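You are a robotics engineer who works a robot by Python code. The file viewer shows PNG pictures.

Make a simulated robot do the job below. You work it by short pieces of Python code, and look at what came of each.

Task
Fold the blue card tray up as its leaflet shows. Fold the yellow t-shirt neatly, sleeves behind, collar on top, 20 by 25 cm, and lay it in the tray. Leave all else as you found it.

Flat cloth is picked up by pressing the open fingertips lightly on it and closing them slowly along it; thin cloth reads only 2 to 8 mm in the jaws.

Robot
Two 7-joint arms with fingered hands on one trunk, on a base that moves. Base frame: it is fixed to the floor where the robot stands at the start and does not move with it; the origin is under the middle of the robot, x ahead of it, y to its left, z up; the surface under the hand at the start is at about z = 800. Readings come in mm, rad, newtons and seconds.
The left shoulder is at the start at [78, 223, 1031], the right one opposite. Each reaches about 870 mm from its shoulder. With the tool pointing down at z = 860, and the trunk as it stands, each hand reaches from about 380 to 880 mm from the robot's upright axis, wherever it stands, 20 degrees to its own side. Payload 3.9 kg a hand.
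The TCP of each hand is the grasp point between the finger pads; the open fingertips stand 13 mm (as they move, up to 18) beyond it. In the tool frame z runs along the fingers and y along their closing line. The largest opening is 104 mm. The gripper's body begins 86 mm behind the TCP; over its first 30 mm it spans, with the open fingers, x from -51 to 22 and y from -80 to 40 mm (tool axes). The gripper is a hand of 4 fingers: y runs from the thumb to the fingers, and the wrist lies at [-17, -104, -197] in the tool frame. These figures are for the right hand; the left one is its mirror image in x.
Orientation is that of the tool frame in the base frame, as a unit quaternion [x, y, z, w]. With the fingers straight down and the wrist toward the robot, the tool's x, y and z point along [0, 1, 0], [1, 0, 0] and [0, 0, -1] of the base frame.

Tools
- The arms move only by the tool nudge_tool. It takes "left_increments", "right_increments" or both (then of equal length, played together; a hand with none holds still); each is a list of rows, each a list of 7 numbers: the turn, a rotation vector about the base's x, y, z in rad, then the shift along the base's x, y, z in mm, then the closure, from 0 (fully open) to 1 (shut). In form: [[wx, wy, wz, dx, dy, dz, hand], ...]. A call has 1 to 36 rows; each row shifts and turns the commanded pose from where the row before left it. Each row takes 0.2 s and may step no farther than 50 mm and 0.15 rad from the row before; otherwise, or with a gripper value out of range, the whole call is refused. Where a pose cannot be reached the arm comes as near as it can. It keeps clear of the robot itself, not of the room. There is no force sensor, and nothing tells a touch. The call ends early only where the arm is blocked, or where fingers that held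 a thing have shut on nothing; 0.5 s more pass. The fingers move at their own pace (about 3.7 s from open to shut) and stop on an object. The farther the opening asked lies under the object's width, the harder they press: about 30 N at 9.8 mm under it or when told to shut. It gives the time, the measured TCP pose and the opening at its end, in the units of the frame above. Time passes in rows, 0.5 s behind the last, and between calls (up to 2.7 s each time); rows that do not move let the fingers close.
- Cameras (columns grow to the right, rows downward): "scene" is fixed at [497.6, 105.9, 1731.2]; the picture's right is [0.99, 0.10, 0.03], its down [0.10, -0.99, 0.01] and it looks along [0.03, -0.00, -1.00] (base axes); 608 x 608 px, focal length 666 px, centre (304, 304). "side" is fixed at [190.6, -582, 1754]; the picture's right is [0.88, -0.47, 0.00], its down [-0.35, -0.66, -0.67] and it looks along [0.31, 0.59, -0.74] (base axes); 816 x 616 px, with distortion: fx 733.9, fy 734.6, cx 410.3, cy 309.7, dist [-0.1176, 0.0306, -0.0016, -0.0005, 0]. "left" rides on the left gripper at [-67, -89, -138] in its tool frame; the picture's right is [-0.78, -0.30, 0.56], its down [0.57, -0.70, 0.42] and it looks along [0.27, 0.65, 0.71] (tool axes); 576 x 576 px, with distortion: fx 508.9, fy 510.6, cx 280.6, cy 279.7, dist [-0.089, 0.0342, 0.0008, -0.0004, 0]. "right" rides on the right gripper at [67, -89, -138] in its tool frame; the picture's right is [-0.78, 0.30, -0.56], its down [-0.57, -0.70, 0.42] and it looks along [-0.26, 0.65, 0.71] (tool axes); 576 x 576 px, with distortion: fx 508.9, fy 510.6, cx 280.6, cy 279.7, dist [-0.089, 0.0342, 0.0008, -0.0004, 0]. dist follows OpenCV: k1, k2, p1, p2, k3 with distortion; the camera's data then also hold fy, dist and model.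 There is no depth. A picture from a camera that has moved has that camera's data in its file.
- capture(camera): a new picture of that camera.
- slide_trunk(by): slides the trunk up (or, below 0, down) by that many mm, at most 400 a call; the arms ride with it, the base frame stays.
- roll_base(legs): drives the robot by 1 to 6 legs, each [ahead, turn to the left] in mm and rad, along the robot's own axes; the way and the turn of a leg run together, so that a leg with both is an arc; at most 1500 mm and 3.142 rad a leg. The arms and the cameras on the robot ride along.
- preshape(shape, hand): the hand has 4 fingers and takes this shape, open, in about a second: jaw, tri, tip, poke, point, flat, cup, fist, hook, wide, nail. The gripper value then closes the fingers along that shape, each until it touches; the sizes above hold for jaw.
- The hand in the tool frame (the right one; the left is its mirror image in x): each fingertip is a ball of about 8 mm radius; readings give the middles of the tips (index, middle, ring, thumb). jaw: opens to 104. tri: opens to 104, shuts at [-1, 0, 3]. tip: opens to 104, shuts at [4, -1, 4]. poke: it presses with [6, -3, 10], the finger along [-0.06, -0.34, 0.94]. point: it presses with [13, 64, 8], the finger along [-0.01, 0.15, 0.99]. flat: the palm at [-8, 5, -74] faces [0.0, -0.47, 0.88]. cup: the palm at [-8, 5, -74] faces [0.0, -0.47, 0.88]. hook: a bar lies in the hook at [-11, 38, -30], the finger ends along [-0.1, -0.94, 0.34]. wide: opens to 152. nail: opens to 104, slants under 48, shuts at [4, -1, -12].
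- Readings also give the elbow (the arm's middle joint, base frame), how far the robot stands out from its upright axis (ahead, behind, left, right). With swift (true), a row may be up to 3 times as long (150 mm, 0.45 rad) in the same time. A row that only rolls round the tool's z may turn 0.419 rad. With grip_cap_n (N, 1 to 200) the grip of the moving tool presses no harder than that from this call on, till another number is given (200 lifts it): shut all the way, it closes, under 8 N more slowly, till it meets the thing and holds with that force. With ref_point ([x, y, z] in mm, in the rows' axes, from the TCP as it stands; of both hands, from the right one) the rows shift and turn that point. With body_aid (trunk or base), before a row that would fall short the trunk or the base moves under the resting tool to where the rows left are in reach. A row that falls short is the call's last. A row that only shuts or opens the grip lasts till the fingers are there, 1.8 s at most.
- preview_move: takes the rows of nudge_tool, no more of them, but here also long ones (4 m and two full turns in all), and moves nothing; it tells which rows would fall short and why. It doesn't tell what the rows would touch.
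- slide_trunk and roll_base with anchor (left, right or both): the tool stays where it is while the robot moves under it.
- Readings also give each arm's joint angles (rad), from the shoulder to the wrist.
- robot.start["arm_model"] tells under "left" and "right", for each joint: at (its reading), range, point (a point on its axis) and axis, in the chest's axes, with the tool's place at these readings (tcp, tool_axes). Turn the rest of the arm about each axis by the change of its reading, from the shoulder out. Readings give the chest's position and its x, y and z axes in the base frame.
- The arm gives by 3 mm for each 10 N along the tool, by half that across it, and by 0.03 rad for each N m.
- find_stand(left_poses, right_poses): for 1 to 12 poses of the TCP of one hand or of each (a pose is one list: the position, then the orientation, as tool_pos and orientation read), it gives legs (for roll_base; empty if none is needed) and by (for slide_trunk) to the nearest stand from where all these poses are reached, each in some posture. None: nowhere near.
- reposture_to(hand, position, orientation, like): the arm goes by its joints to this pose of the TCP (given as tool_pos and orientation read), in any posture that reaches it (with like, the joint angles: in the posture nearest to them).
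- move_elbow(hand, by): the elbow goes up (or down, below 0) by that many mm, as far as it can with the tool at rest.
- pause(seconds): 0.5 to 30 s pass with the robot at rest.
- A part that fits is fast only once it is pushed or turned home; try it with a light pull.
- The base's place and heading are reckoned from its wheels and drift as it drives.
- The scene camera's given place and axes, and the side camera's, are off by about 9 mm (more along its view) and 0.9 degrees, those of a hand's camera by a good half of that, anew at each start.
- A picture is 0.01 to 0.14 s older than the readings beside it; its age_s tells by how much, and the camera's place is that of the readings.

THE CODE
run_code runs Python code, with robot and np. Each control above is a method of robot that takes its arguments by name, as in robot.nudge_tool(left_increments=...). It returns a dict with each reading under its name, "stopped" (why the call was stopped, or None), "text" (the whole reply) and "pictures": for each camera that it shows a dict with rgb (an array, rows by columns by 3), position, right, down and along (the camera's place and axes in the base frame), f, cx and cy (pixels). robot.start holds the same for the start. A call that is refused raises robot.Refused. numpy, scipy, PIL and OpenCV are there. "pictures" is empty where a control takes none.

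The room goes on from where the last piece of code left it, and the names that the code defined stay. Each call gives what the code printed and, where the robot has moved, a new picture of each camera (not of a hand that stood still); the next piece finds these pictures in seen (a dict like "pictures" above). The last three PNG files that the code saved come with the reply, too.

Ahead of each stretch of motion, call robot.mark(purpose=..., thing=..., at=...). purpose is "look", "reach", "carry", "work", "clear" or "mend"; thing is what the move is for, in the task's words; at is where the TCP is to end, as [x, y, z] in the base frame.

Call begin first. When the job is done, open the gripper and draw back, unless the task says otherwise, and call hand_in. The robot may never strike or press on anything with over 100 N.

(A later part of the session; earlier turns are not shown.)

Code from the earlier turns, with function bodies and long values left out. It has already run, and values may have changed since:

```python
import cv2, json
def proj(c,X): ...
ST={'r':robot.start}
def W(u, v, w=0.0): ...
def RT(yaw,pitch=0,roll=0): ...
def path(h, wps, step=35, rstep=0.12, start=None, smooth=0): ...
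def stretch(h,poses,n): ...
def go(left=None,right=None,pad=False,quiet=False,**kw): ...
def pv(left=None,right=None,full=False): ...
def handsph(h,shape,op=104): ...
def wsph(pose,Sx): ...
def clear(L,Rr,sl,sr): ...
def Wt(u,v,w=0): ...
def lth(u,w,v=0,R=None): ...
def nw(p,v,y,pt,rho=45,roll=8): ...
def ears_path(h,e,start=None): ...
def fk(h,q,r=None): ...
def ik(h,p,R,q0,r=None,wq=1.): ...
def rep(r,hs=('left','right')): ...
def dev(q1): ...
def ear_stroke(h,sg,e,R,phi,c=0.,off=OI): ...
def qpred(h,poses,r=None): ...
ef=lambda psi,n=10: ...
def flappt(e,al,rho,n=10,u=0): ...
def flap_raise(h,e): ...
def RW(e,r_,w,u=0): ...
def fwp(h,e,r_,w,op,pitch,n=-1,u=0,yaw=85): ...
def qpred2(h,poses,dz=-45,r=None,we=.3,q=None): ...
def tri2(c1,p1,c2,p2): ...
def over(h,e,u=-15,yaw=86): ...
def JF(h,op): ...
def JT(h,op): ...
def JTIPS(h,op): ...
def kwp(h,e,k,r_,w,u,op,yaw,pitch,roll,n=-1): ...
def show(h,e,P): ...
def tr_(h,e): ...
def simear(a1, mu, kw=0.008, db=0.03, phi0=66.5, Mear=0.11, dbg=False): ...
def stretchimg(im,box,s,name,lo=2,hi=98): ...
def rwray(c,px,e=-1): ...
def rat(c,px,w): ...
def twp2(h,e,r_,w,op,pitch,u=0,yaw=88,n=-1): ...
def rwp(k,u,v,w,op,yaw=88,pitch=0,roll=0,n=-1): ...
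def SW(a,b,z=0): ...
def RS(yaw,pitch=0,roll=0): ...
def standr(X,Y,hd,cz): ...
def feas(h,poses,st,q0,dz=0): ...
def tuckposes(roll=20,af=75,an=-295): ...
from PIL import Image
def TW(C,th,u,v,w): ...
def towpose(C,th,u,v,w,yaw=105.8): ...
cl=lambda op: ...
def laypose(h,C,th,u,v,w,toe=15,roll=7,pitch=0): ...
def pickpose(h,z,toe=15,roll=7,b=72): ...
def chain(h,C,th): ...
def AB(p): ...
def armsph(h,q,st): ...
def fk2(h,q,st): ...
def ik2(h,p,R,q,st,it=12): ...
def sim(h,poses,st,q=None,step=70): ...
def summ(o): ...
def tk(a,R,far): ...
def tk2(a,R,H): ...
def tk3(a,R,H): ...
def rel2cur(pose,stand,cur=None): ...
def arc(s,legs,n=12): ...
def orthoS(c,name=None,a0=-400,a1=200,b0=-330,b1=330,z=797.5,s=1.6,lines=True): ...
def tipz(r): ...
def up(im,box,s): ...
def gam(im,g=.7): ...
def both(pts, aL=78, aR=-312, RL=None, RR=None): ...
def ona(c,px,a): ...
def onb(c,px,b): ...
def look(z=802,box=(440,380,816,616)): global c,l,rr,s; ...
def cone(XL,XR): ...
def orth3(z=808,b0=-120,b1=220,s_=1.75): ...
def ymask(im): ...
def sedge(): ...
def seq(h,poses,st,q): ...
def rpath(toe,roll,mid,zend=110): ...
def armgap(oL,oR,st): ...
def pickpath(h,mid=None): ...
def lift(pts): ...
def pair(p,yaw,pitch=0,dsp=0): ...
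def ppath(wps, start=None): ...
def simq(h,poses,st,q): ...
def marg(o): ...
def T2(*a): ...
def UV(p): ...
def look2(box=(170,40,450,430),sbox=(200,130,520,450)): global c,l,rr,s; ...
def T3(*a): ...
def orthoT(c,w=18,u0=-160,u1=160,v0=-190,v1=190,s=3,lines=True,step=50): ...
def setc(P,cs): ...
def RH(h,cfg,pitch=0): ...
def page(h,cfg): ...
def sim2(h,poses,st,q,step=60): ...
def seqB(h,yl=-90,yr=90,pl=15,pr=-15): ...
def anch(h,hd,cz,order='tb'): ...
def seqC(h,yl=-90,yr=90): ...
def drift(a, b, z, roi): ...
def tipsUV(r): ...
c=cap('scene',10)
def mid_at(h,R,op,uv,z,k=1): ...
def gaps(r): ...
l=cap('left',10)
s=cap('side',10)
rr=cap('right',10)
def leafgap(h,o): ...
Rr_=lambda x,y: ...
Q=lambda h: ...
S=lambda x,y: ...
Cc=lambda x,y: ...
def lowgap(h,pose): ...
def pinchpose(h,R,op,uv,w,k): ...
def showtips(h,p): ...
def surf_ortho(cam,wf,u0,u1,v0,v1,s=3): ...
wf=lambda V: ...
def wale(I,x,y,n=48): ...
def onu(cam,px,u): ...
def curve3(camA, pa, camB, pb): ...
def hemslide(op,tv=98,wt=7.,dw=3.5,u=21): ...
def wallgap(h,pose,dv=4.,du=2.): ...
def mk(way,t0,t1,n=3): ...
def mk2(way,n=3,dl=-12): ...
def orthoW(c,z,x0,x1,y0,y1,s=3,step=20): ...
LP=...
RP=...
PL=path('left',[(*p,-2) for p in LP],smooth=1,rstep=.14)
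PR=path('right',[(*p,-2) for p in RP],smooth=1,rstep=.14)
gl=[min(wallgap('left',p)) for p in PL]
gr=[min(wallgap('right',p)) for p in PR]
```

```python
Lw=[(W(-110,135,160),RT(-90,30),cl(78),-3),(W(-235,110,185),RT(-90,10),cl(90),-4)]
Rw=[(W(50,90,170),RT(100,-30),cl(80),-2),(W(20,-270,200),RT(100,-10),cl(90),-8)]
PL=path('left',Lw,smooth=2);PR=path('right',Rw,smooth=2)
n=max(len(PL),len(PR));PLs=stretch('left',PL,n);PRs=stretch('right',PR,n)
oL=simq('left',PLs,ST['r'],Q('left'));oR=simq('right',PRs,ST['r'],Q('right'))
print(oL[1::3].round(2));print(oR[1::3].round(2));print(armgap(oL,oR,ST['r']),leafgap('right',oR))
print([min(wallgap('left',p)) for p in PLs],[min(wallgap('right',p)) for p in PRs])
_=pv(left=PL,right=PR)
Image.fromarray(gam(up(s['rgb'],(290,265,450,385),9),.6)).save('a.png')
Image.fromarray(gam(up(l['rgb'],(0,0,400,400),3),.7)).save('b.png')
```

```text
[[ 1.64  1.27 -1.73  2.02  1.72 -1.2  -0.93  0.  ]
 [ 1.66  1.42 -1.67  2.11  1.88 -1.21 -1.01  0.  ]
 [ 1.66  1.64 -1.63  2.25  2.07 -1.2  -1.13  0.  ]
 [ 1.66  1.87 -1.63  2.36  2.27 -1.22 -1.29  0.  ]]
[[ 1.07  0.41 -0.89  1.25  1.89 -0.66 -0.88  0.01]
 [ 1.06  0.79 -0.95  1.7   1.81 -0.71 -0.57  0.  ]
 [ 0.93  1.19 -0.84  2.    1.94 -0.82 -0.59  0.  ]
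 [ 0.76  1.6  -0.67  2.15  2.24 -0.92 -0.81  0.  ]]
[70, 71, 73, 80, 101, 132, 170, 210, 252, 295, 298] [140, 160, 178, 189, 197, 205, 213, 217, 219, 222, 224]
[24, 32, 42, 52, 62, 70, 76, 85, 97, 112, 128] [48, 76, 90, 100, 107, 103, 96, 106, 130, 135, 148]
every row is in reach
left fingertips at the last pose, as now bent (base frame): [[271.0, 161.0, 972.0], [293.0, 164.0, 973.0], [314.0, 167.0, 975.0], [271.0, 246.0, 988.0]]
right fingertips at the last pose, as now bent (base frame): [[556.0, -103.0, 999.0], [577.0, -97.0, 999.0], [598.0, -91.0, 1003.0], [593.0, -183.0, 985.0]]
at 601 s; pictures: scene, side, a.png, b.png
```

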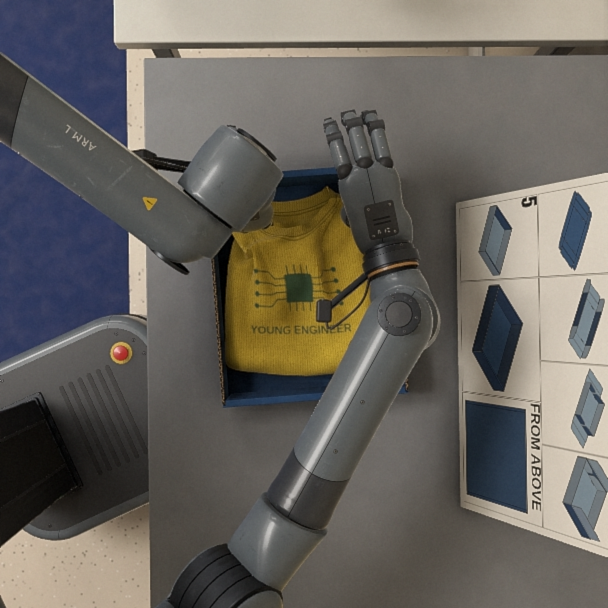

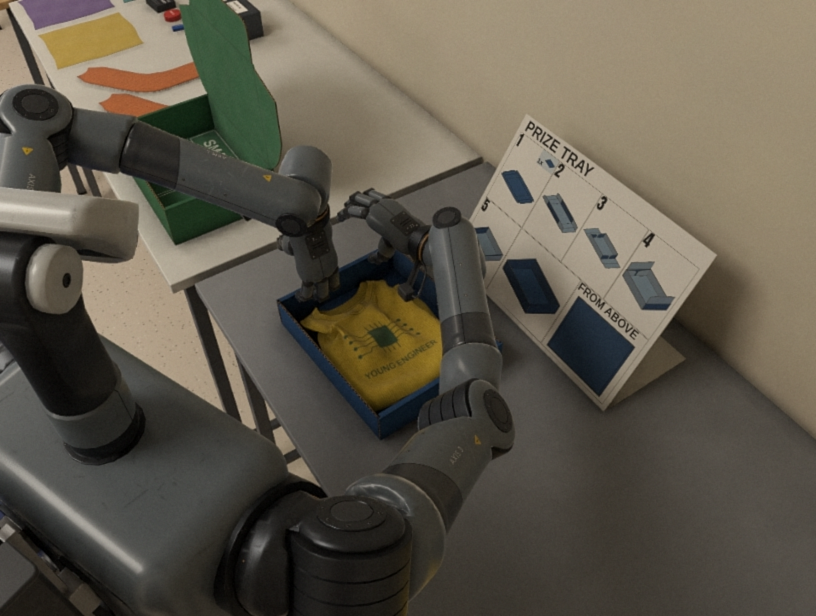

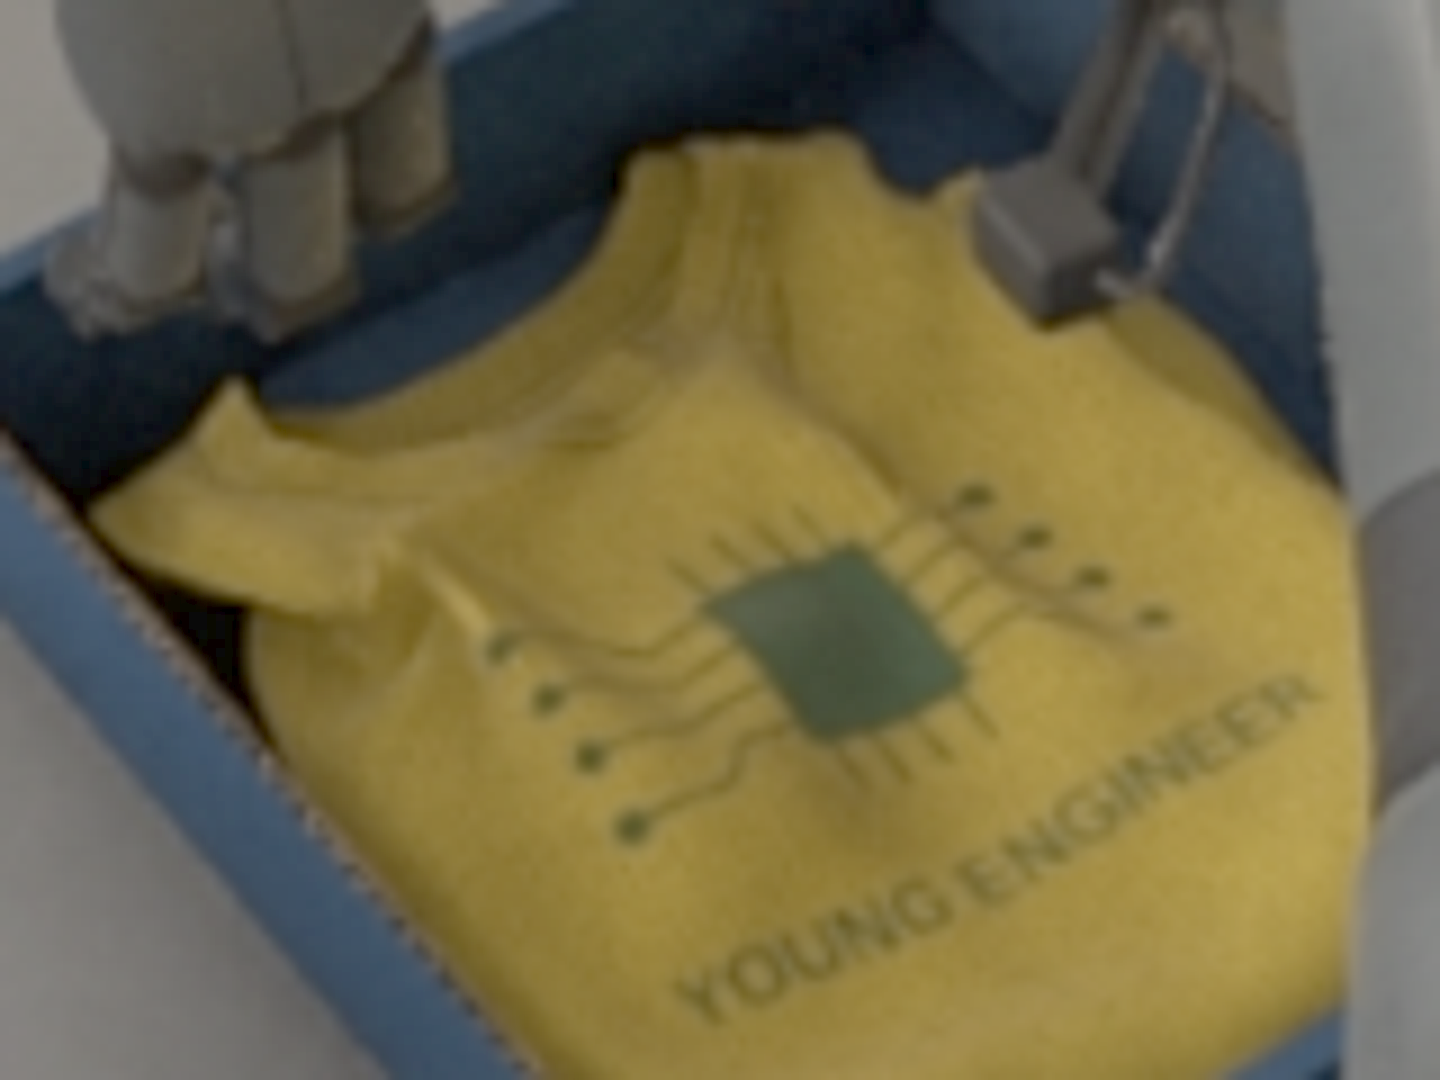

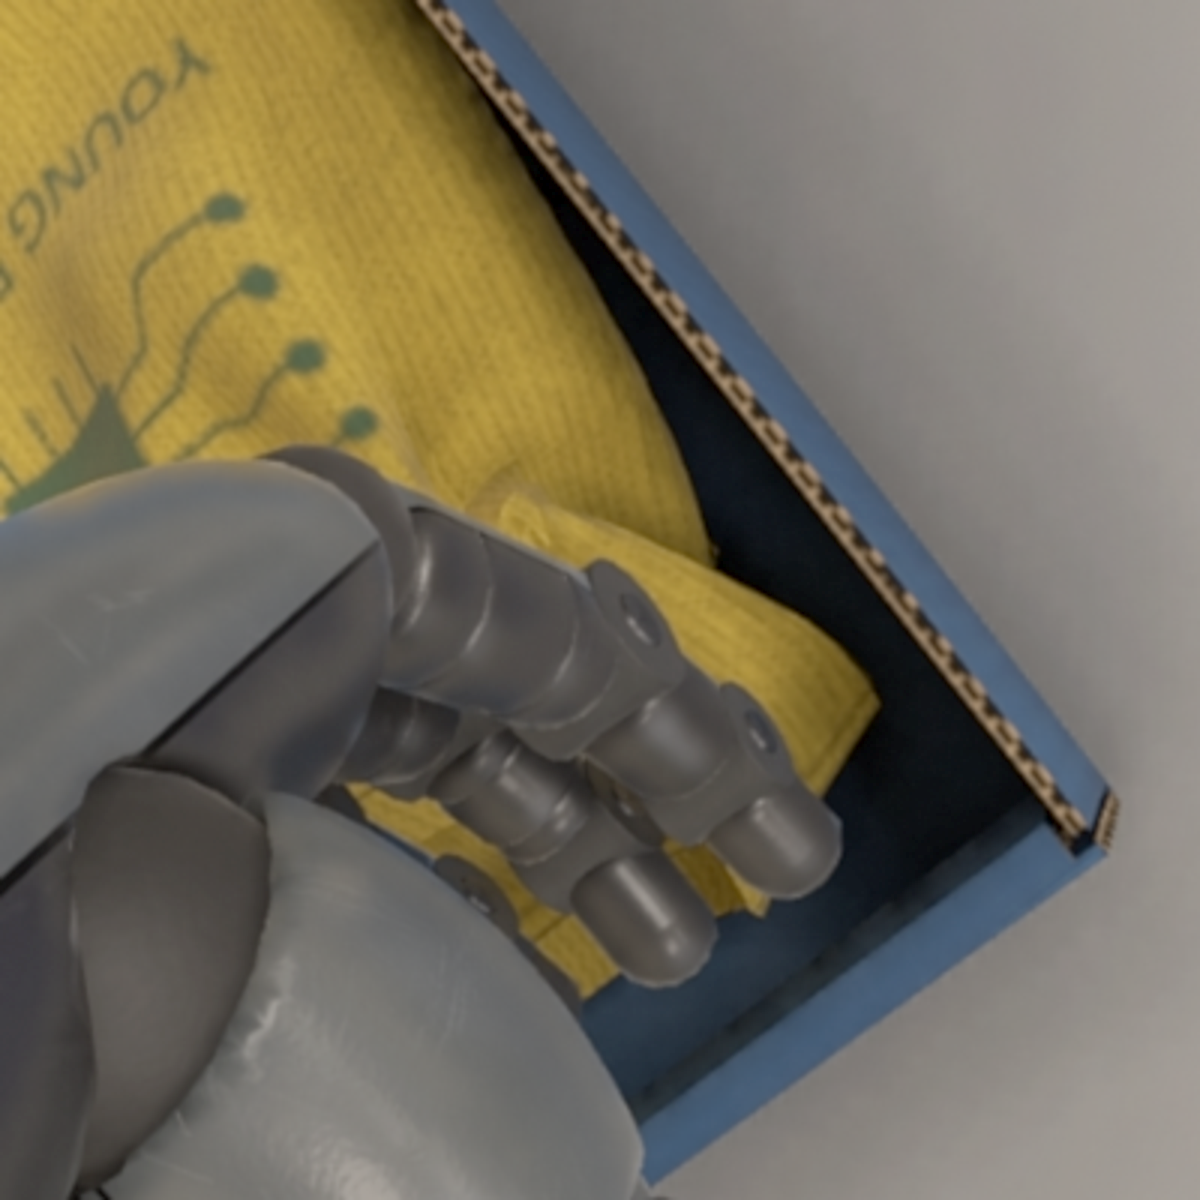

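```python
robot.mark(purpose='clear',thing='yellow t-shirt',at=PR[-1][0].round(0).tolist())
r=go(left=PL,right=PR)
look2((170,130,450,450),(260,180,560,460))
Image.fromarray(gam(orthoT(c,20,-150,150,-180,160,s=3.4,step=20))).save('c.png')
```

```text
left [276.4, 202.5, 983.6] err [-1.6 -2.5  1.2] [ 0.004 -0.001  0.002] open 89.5 q [1.61, 1.88, -1.57, 2.38, 2.26, -1.22, -1.27] elbow [-58.0, 285.2, 1278.0]
right [579.9, -140.8, 996.4] err [-0.3 -2.1 -1. ] [-0.001  0.005  0.004] open 89.8 q [0.75, 1.6, -0.67, 2.15, 2.25, -0.92, -0.82] elbow [455.8, -565.0, 1207.1]
t 604.7 stopped None chest [72.9, -204.7, 1171.0] []
at 605 s; pictures: scene, right, left, side, a.png, b.png, c.png
```

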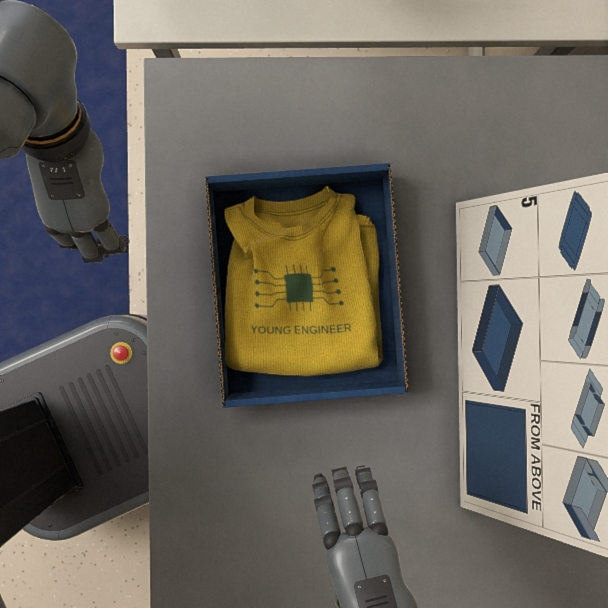

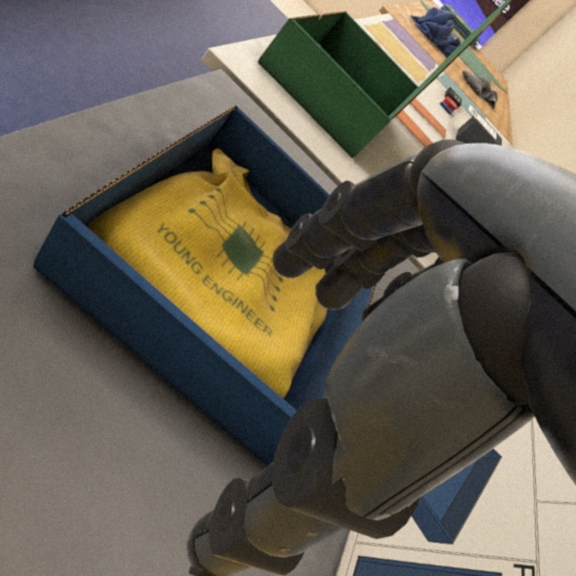

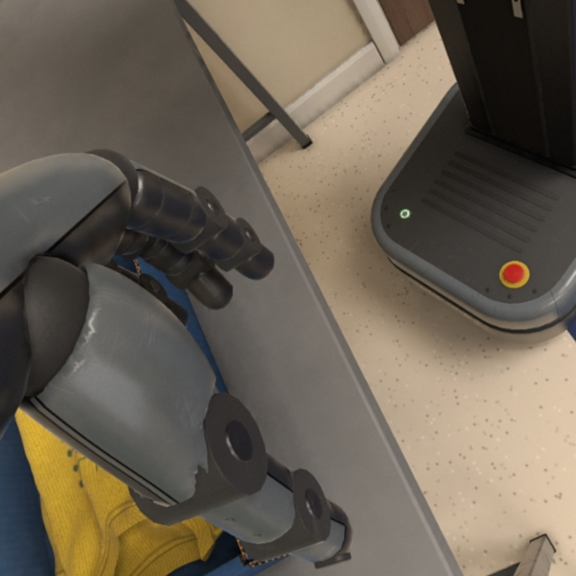

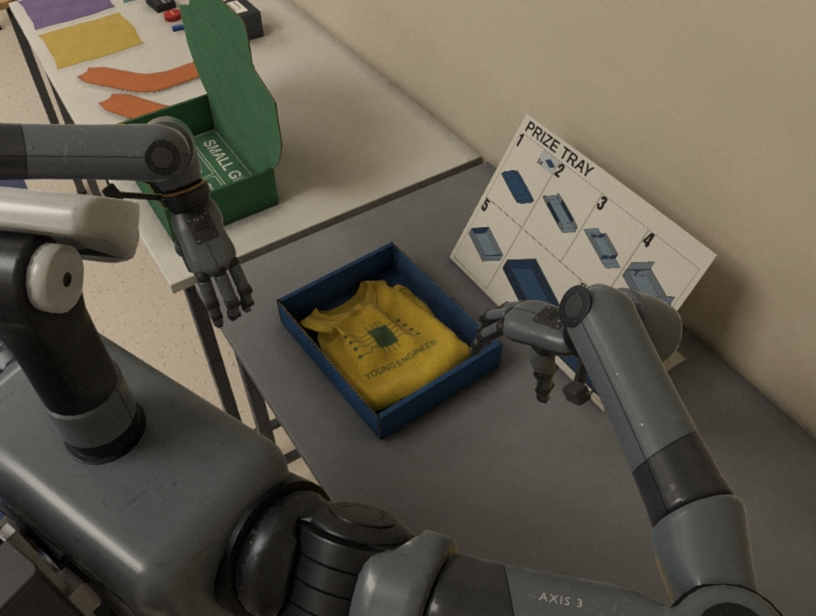

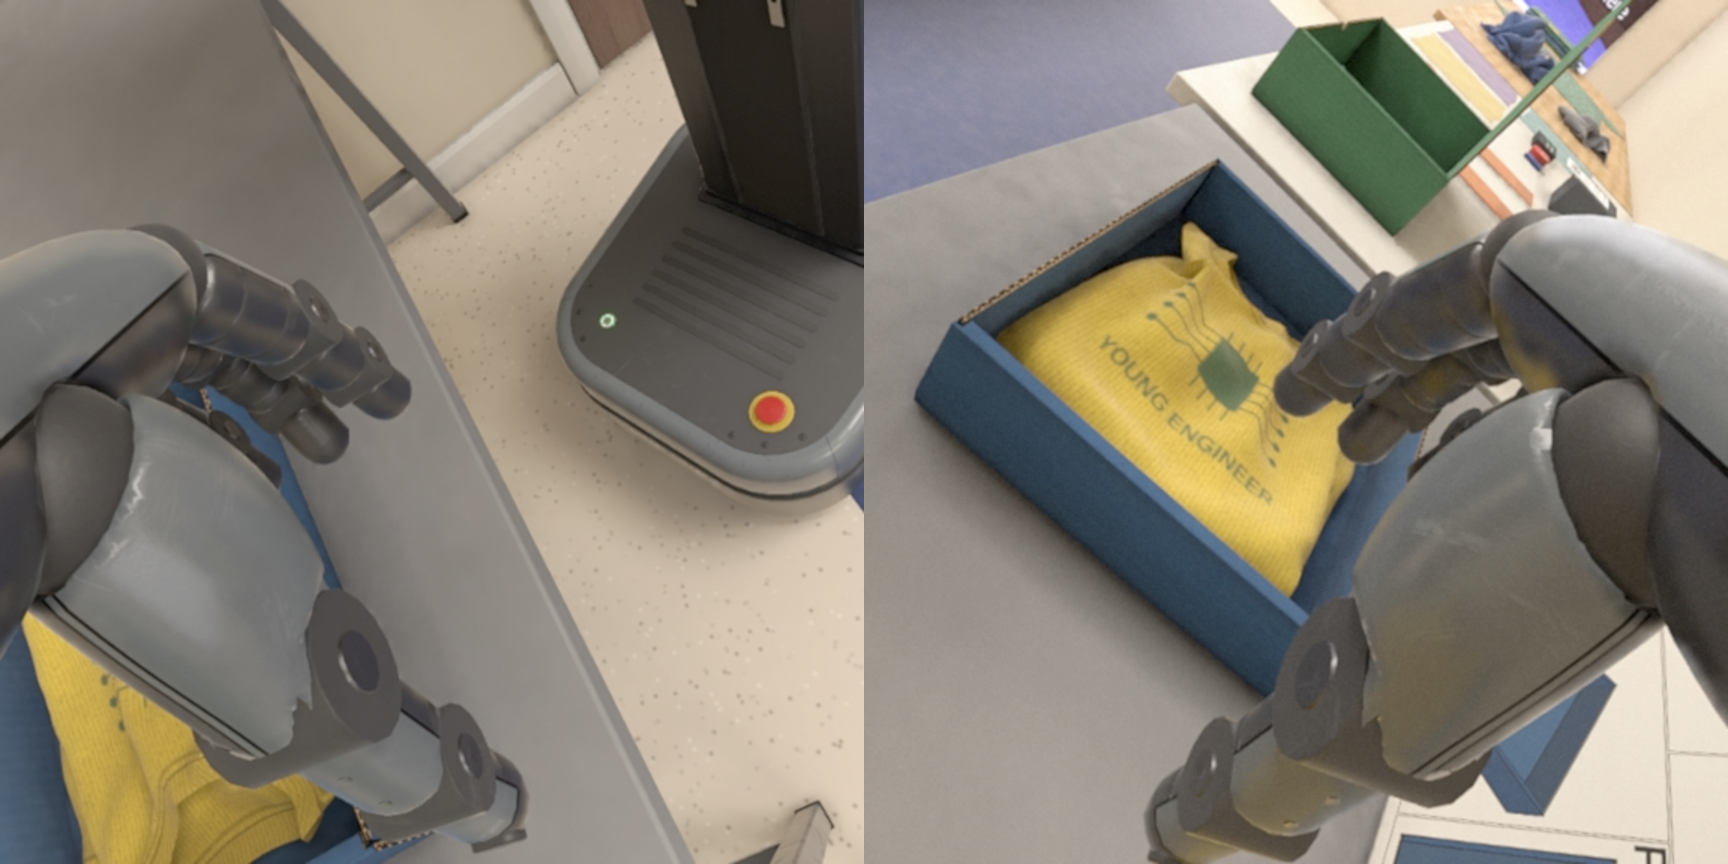

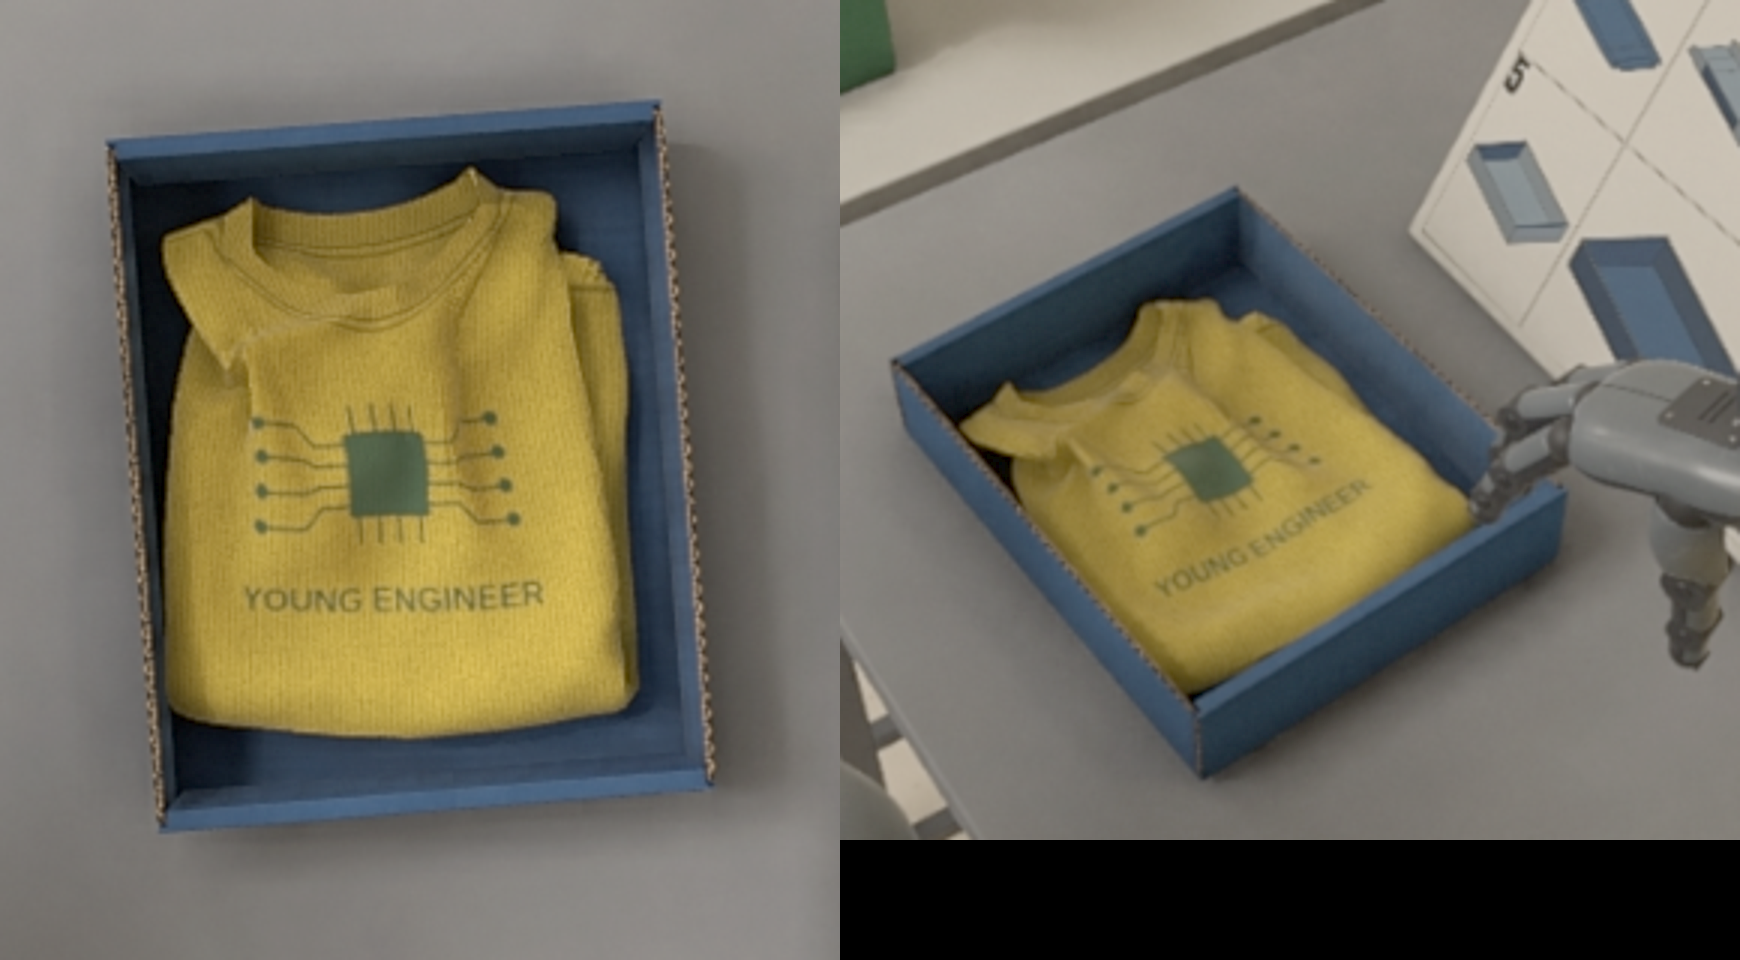

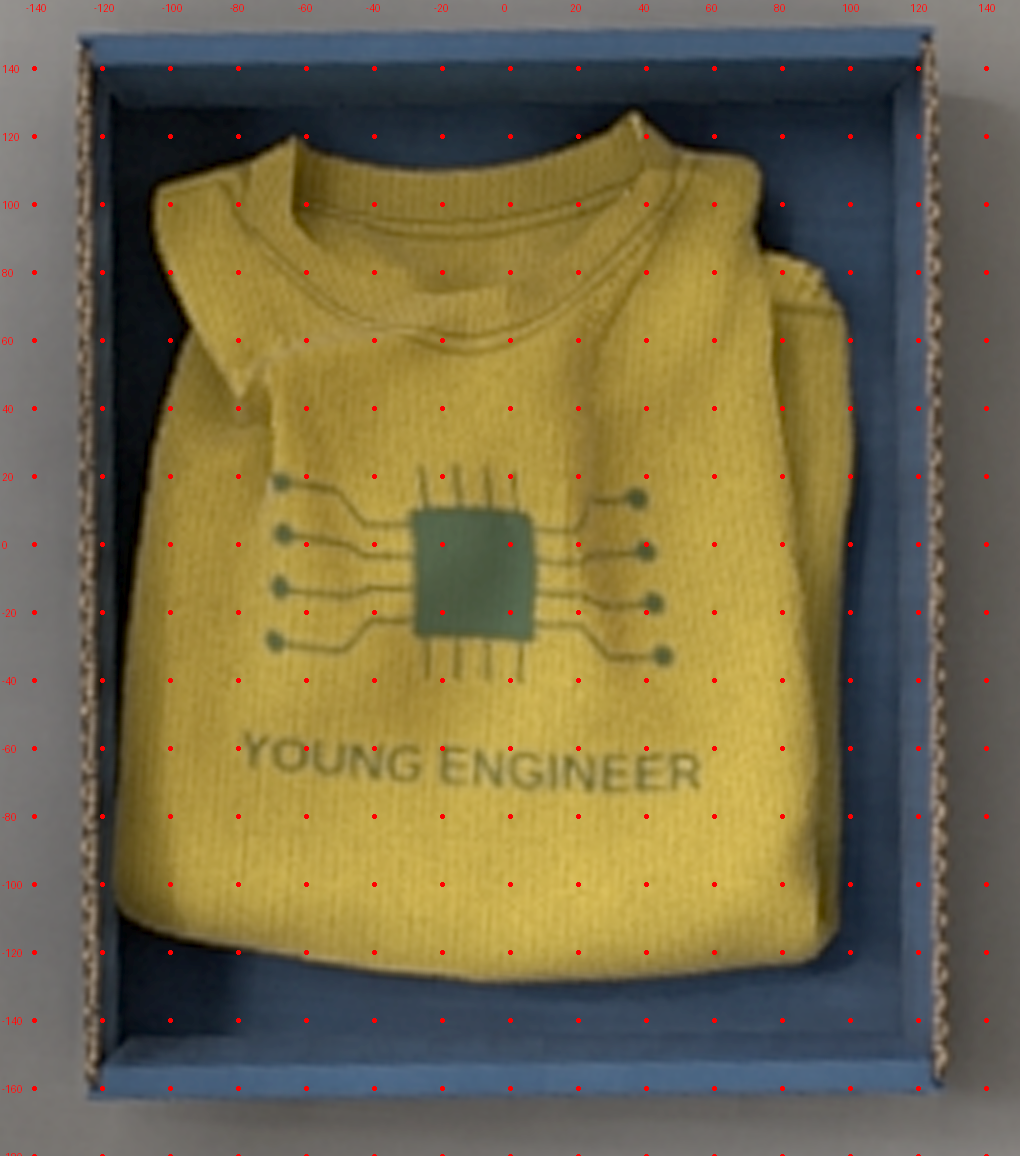

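```python
S=3
for w in (10,20,30):
    O=orthoT(c,w,-150,150,-180,160,s=S,lines=False).astype(float)
    m=((O[...,0]+O[...,1])/2-O[...,2]>0.42*(O[...,0]+O[...,1])/2)&(O[...,0]>28)
    m=cv2.morphologyEx(m.astype(np.uint8),cv2.MORPH_OPEN,np.ones((9,9),np.uint8))
    cs,_=cv2.findContours(m,cv2.RETR_EXTERNAL,cv2.CHAIN_APPROX_NONE);cn=max(cs,key=cv2.contourArea)
    rc=cv2.minAreaRect(cn);A=cv2.contourArea(cn)/S/S
    x,y,bw,bh=cv2.boundingRect(cn)
    print(w,'rect',np.round(np.array(rc[1])/S,1),round(rc[2],1),'fill',round(A/(rc[1][0]*rc[1][1]/S/S),3),'hull',round(A/(cv2.contourArea(cv2.convexHull(cn))/S/S),3),'bbox',round(bw/S),round(bh/S))
    if w==20:
        I=gam(O.astype(np.uint8)).copy();cv2.drawContours(I,[cn],-1,(255,0,0),1);cv2.drawContours(I,[cv2.boxPoints(rc).astype(int)],-1,(0,255,0),1);Image.fromarray(I).save('a.png')
        M=np.zeros_like(m);cv2.drawContours(M,[cn],-1,1,-1)
        print('widths',[(v,round(M[int((160-v)*S)].sum()/S)) for v in range(-100,101,25)])
        print('lengths',[(u,round(M[:,int((u+150)*S)].sum()/S)) for u in range(-90,91,20)])
Image.fromarray(gam(up(rr['rgb'],(30,90,380,440),3.6),.8)).save('b.png')
Image.fromarray(np.hstack([gam(orthoT(k_,30,-130,120,-140,140,s=2.6,step=20),g) for k_,g in ((c,.8),(s,.6),(rr,.8))])).save('c.png')
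```

```text
10 rect [215.3 257.9] 2.3 fill 0.883 hull 0.959 bbox 220 257
20 rect [212.9 255.2] 2.3 fill 0.883 hull 0.958 bbox 218 254
widths [(-100, 213), (-75, 212), (-50, 210), (-25, 209), (0, 208), (25, 207), (50, 198), (75, 192), (100, 178)]
lengths [(-90, 227), (-70, 236), (-50, 238), (-30, 237), (-10, 238), (10, 242), (30, 250), (50, 241), (70, 237), (90, 200)]
30 rect [210.5 252.4] 2.3 fill 0.883 hull 0.958 bbox 216 251
at 605 s; pictures: a.png, b.png, c.png
```

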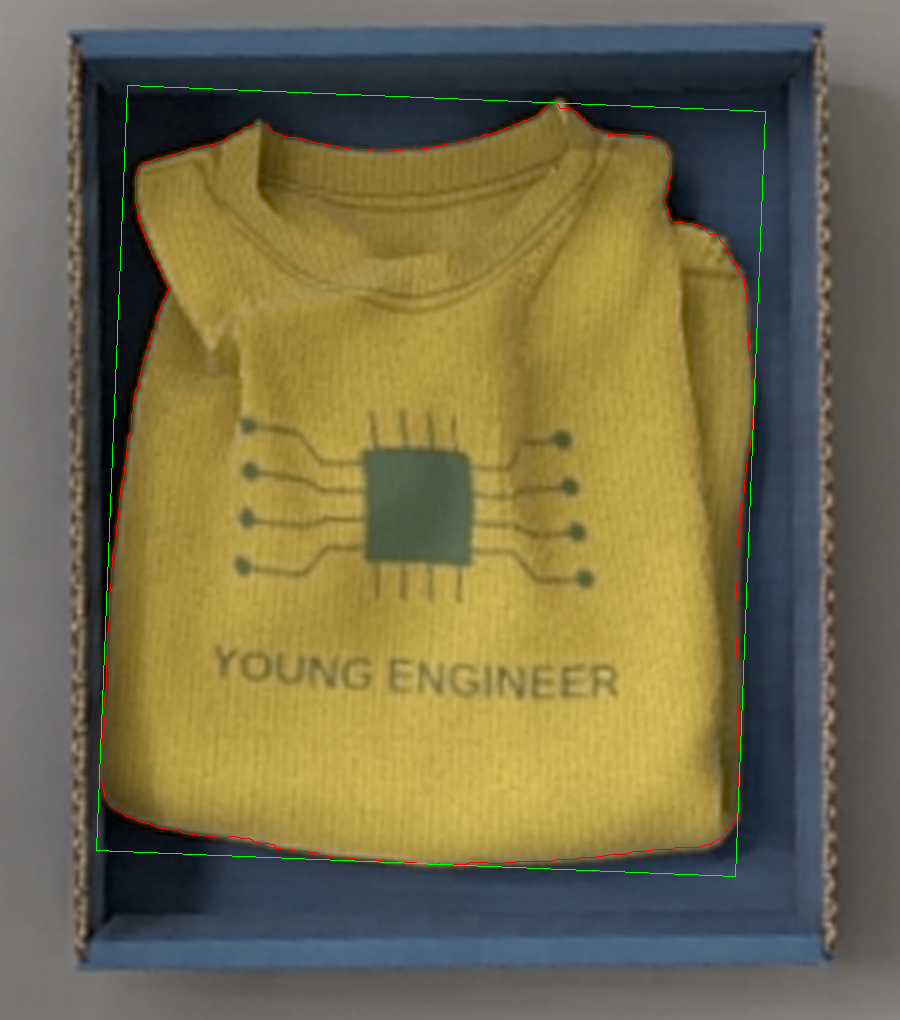

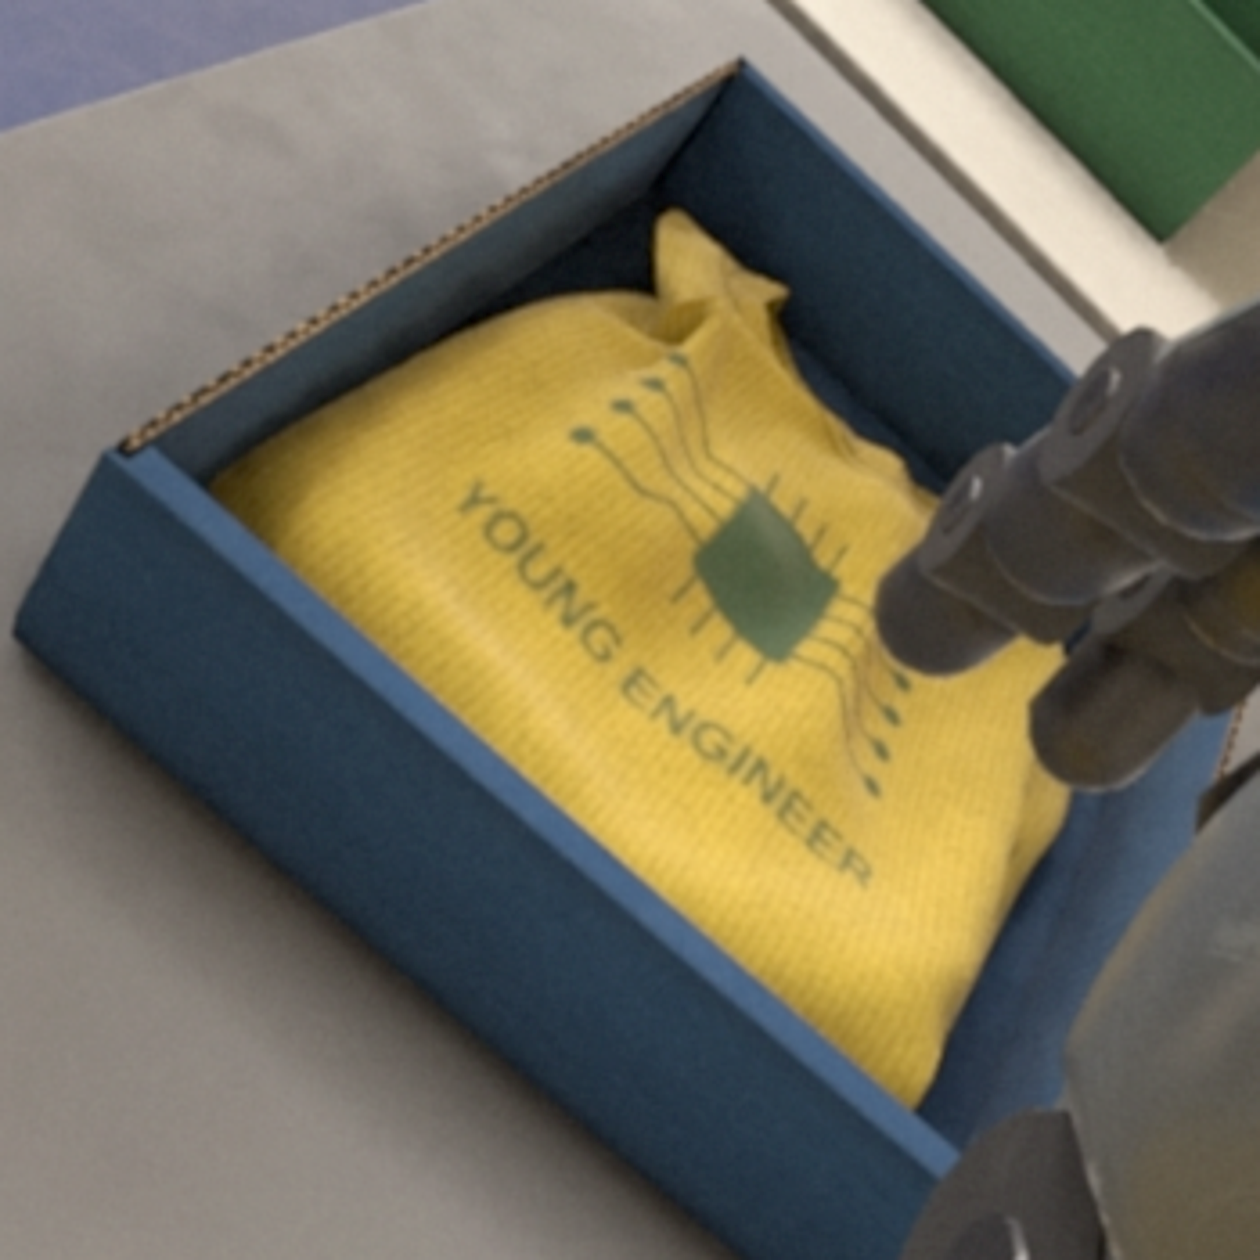

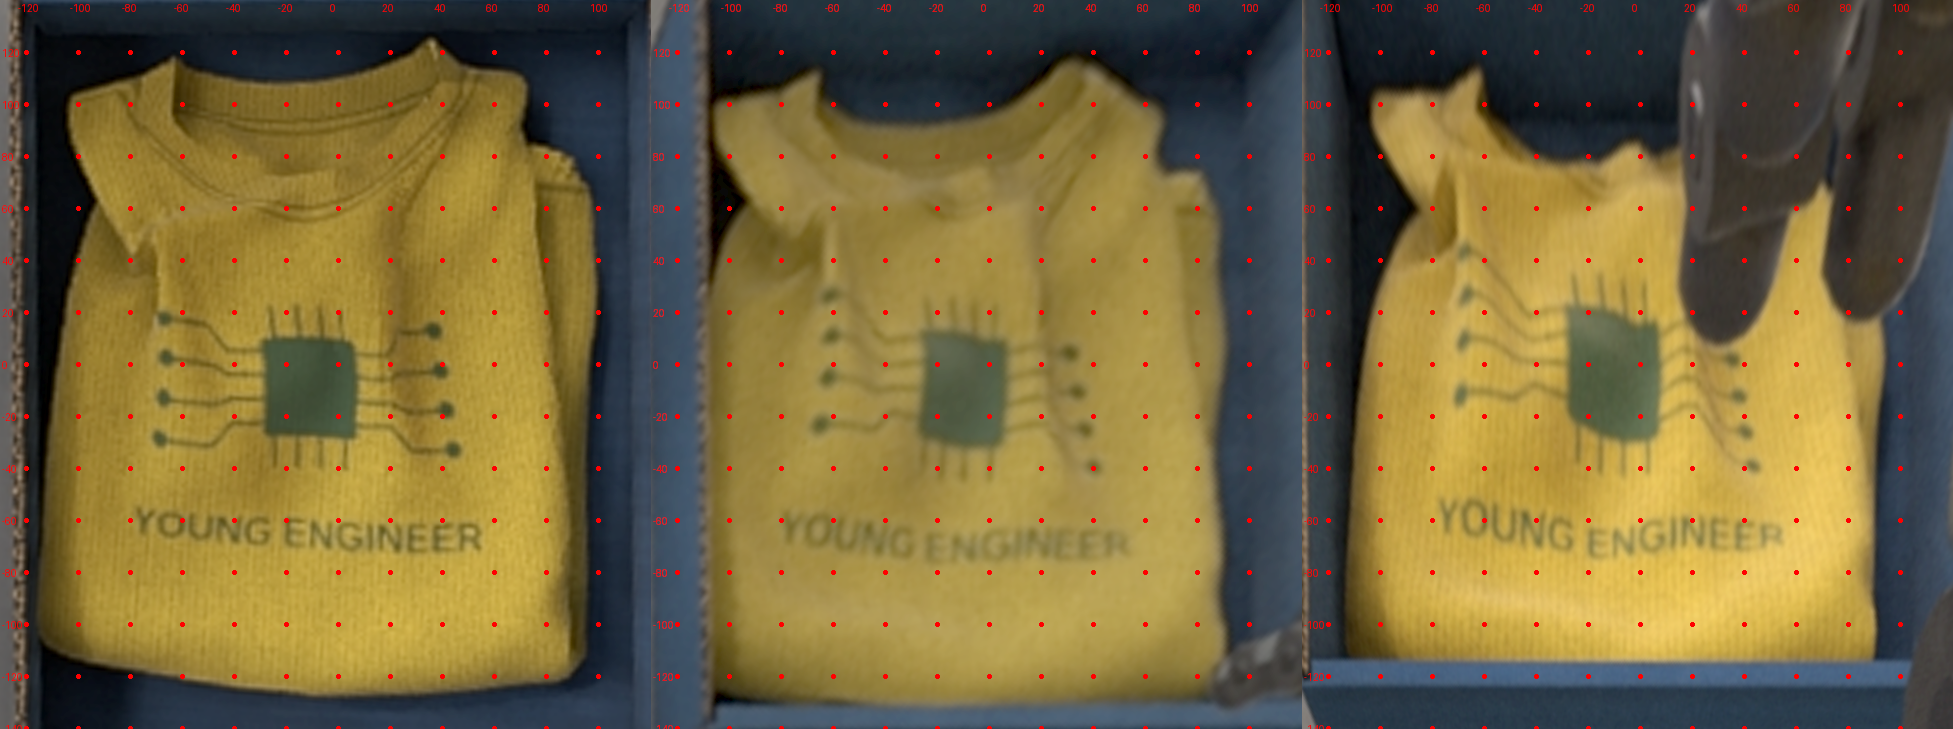

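```python
def P2(cam,u,v,w=30): return proj(cam,W(u,v,w)[None])[0]
f=lambda x,y,k:((x-650*k)/2.6-130,140-y/2.6)
pts={'dotL1':((165,319),(831,295),(1464,252)),'dotL2':((166,357),(832,335),(1466,295)),'dotL4':((160,439),(820,425),(1461,396)),
'dotR1':((434,331),(1070,354),(1733,360)),'dotR4':((453,450),(1093,468),(1753,467)),'chipTL':((265,339),(924,331),(1568,306)),'chipBR':((356,438),(1004,447),(1657,441)),
'Y':((145,522),(793,525),(1448,512)),'R':((472,538),(1120,545),(1773,535)),'tipL':((175,58),(820,70),(1478,67)),'shL':((69,98),(687,100),(1373,95))}
for n,p in pts.items():
    o=[(cam,P2(cam,*f(x,y,k))) for k,(cam,(x,y)) in enumerate(zip((c,s,rr),p))]
    print(n,T3(o[0],o[1])[0],T3(o[0],o[2])[0])
# rim corners as a check
Image.fromarray(np.hstack([gam(orthoT(k_,60,-150,140,-180,170,s=2.2,step=20),g) for k_,g in ((c,.8),(s,.6),(rr,.8))])).save('a.png')
```

```text
dotL1 [-66.0, 17.0, 43.0] [-65.0, 16.0, 48.0]
dotL2 [-65.0, 2.0, 43.0] [-65.0, 2.0, 47.0]
dotL4 [-68.0, -29.0, 38.0] [-67.0, -29.0, 43.0]
dotR1 [38.0, 13.0, 17.0] [38.0, 13.0, 21.0]
dotR4 [45.0, -33.0, 20.0] [45.0, -33.0, 25.0]
chipTL [-28.0, 9.0, 35.0] [-27.0, 9.0, 39.0]
chipBR [8.0, -29.0, 26.0] [7.0, -28.0, 29.0]
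Y [-74.0, -61.0, 28.0] [-73.0, -61.0, 33.0]
R [52.0, -67.0, 27.0] [52.0, -67.0, 31.0]
tipL [-63.0, 118.0, 24.0] [-62.0, 118.0, 28.0]
shL [-109.0, 107.0, 20.0] [-103.0, 102.0, 31.0]
at 605 s; pictures: a.png
```

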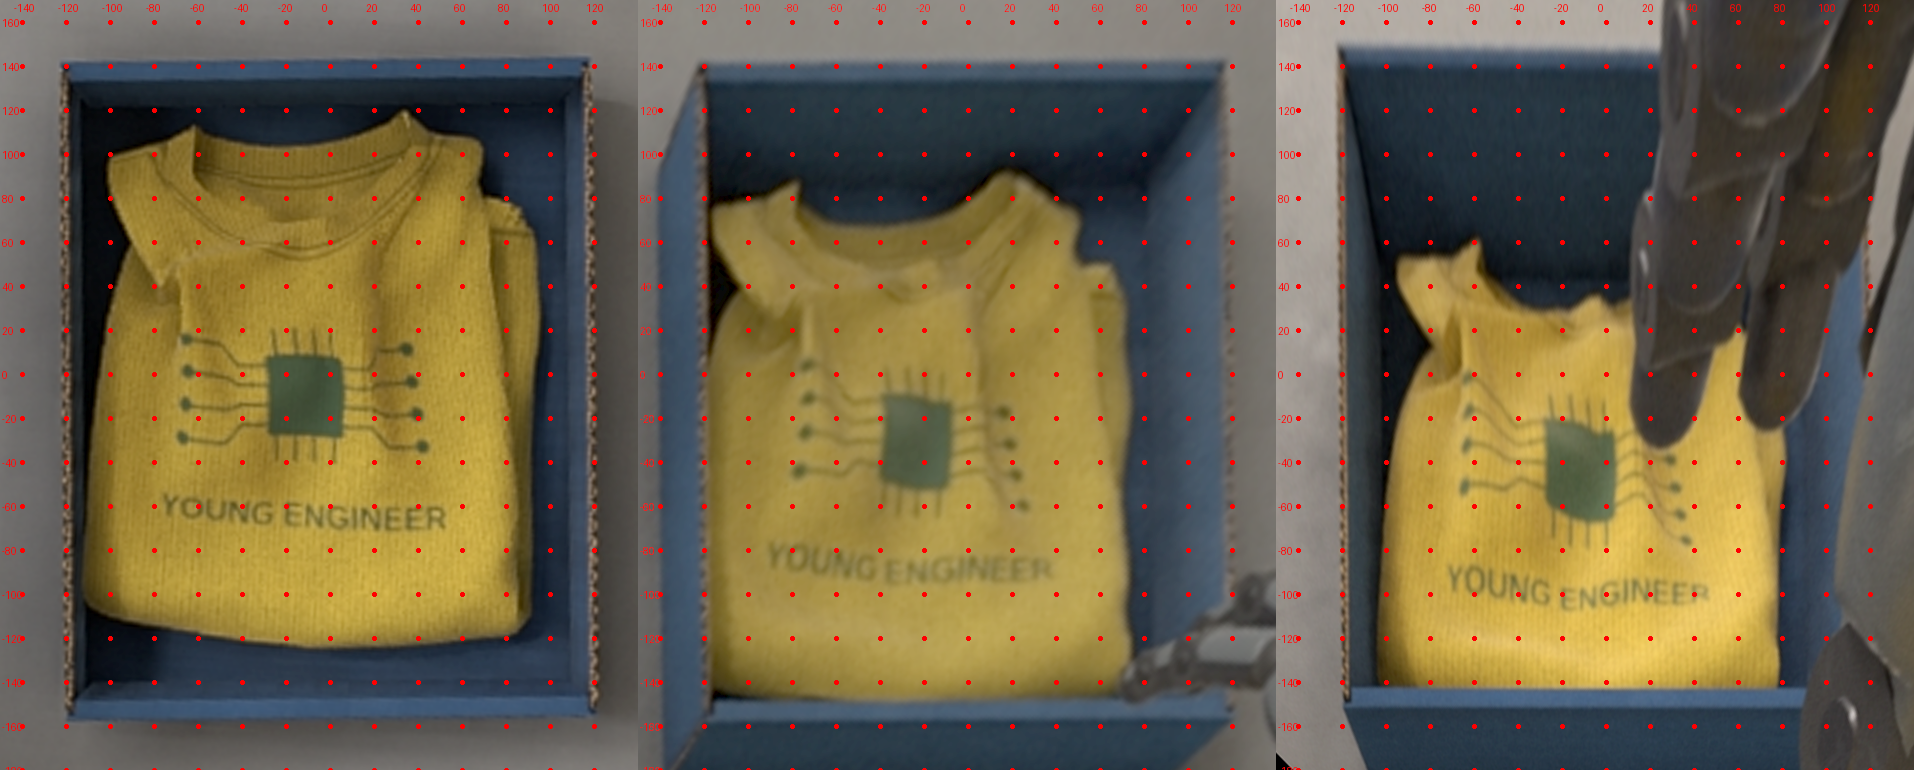

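```python
for p,op in ((-15,96),(-20,96),(-25,92),(-30,90)):
    for u in (61,83):
        P_=pinchpose('right',RT(100,p),op,(u,107),14,'thumb');print(p,op,u,wallgap('right',P_),end=' ');showtips('right',P_)
for p,op in ((15,70),(22,70),(30,70)):
    L_=pinchpose('left',RT(-90,p),op,(-72,14),24,'fing');print('L',p,op,wallgap('left',L_),clear([L_],[pinchpose('right',RT(100,-20),96,(61,107),14,'thumb')],'jaw','jaw'),end=' ');showtips('left',L_)
P_=pinchpose('right',RT(100,-20),96,(61,107),14,'thumb')
A,ra=wsph(P_,handsph('right','jaw',96));U=UV(A);i=np.argsort(U[:,2]-ra)[:8];print(np.c_[U[i],ra[i]].round(0))
```

```text
-15 96 61 [14, 148, 128, 43] [[33.6, 210.8, 39.7], [52.8, 214.3, 41.2], [74.7, 219.4, 45.4], [61.0, 107.0, 14.0]]
-15 96 83 [14, 148, 147, 25] [[55.6, 210.8, 39.7], [74.8, 214.3, 41.2], [96.7, 219.4, 45.4], [83.0, 107.0, 14.0]]
-20 96 61 [18, 131, 126, 45] [[34.0, 208.2, 48.9], [53.3, 211.6, 50.4], [75.2, 216.3, 54.7], [61.0, 107.0, 14.0]]
-20 96 83 [18, 131, 146, 24] [[56.0, 208.2, 48.9], [75.3, 211.6, 50.4], [97.2, 216.3, 54.7], [83.0, 107.0, 14.0]]
-25 92 61 [24, 111, 124, 44] [[35.2, 201.3, 56.2], [54.6, 204.5, 57.6], [76.5, 208.9, 62.1], [61.0, 107.0, 14.0]]
-25 92 83 [24, 111, 144, 23] [[57.2, 201.3, 56.2], [76.6, 204.5, 57.6], [98.5, 208.9, 62.1], [83.0, 107.0, 14.0]]
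-30 90 61 [25, 92, 122, 39] [[36.2, 195.6, 63.5], [55.6, 198.7, 65.0], [77.6, 202.7, 69.4], [61.0, 107.0, 14.0]]
-30 90 83 [25, 92, 142, 22] [[58.2, 195.6, 63.5], [77.6, 198.7, 65.0], [99.6, 202.7, 69.4], [83.0, 107.0, 14.0]]
L 15 70 [35, 134, 21, 147] [15] [[-81.8, 14.4, 23.4], [-62.2, 13.6, 24.6], [-39.8, 10.4, 27.7], [-72.8, 94.8, 47.9]]
L 22 70 [38, 130, 21, 147] [14] [[-81.8, 14.5, 23.4], [-62.2, 13.5, 24.6], [-39.8, 9.9, 27.2], [-72.8, 91.3, 57.6]]
L 30 70 [45, 125, 21, 147] [12] [[-81.8, 14.6, 23.5], [-62.2, 13.4, 24.5], [-39.8, 9.5, 26.6], [-72.8, 85.9, 68.0]]
[[ 61. 106.  15.   9.]
 [ 61. 106.  21.   9.]
 [ 61. 105.  26.  10.]
 [ 61. 105.  32.  10.]
 [ 61. 105.  32.  10.]
 [ 61. 107.  42.  11.]
 [ 61. 108.  51.  11.]
 [ 31. 208.  51.   8.]]
at 605 s; pictures: none, as the robot has not moved
```

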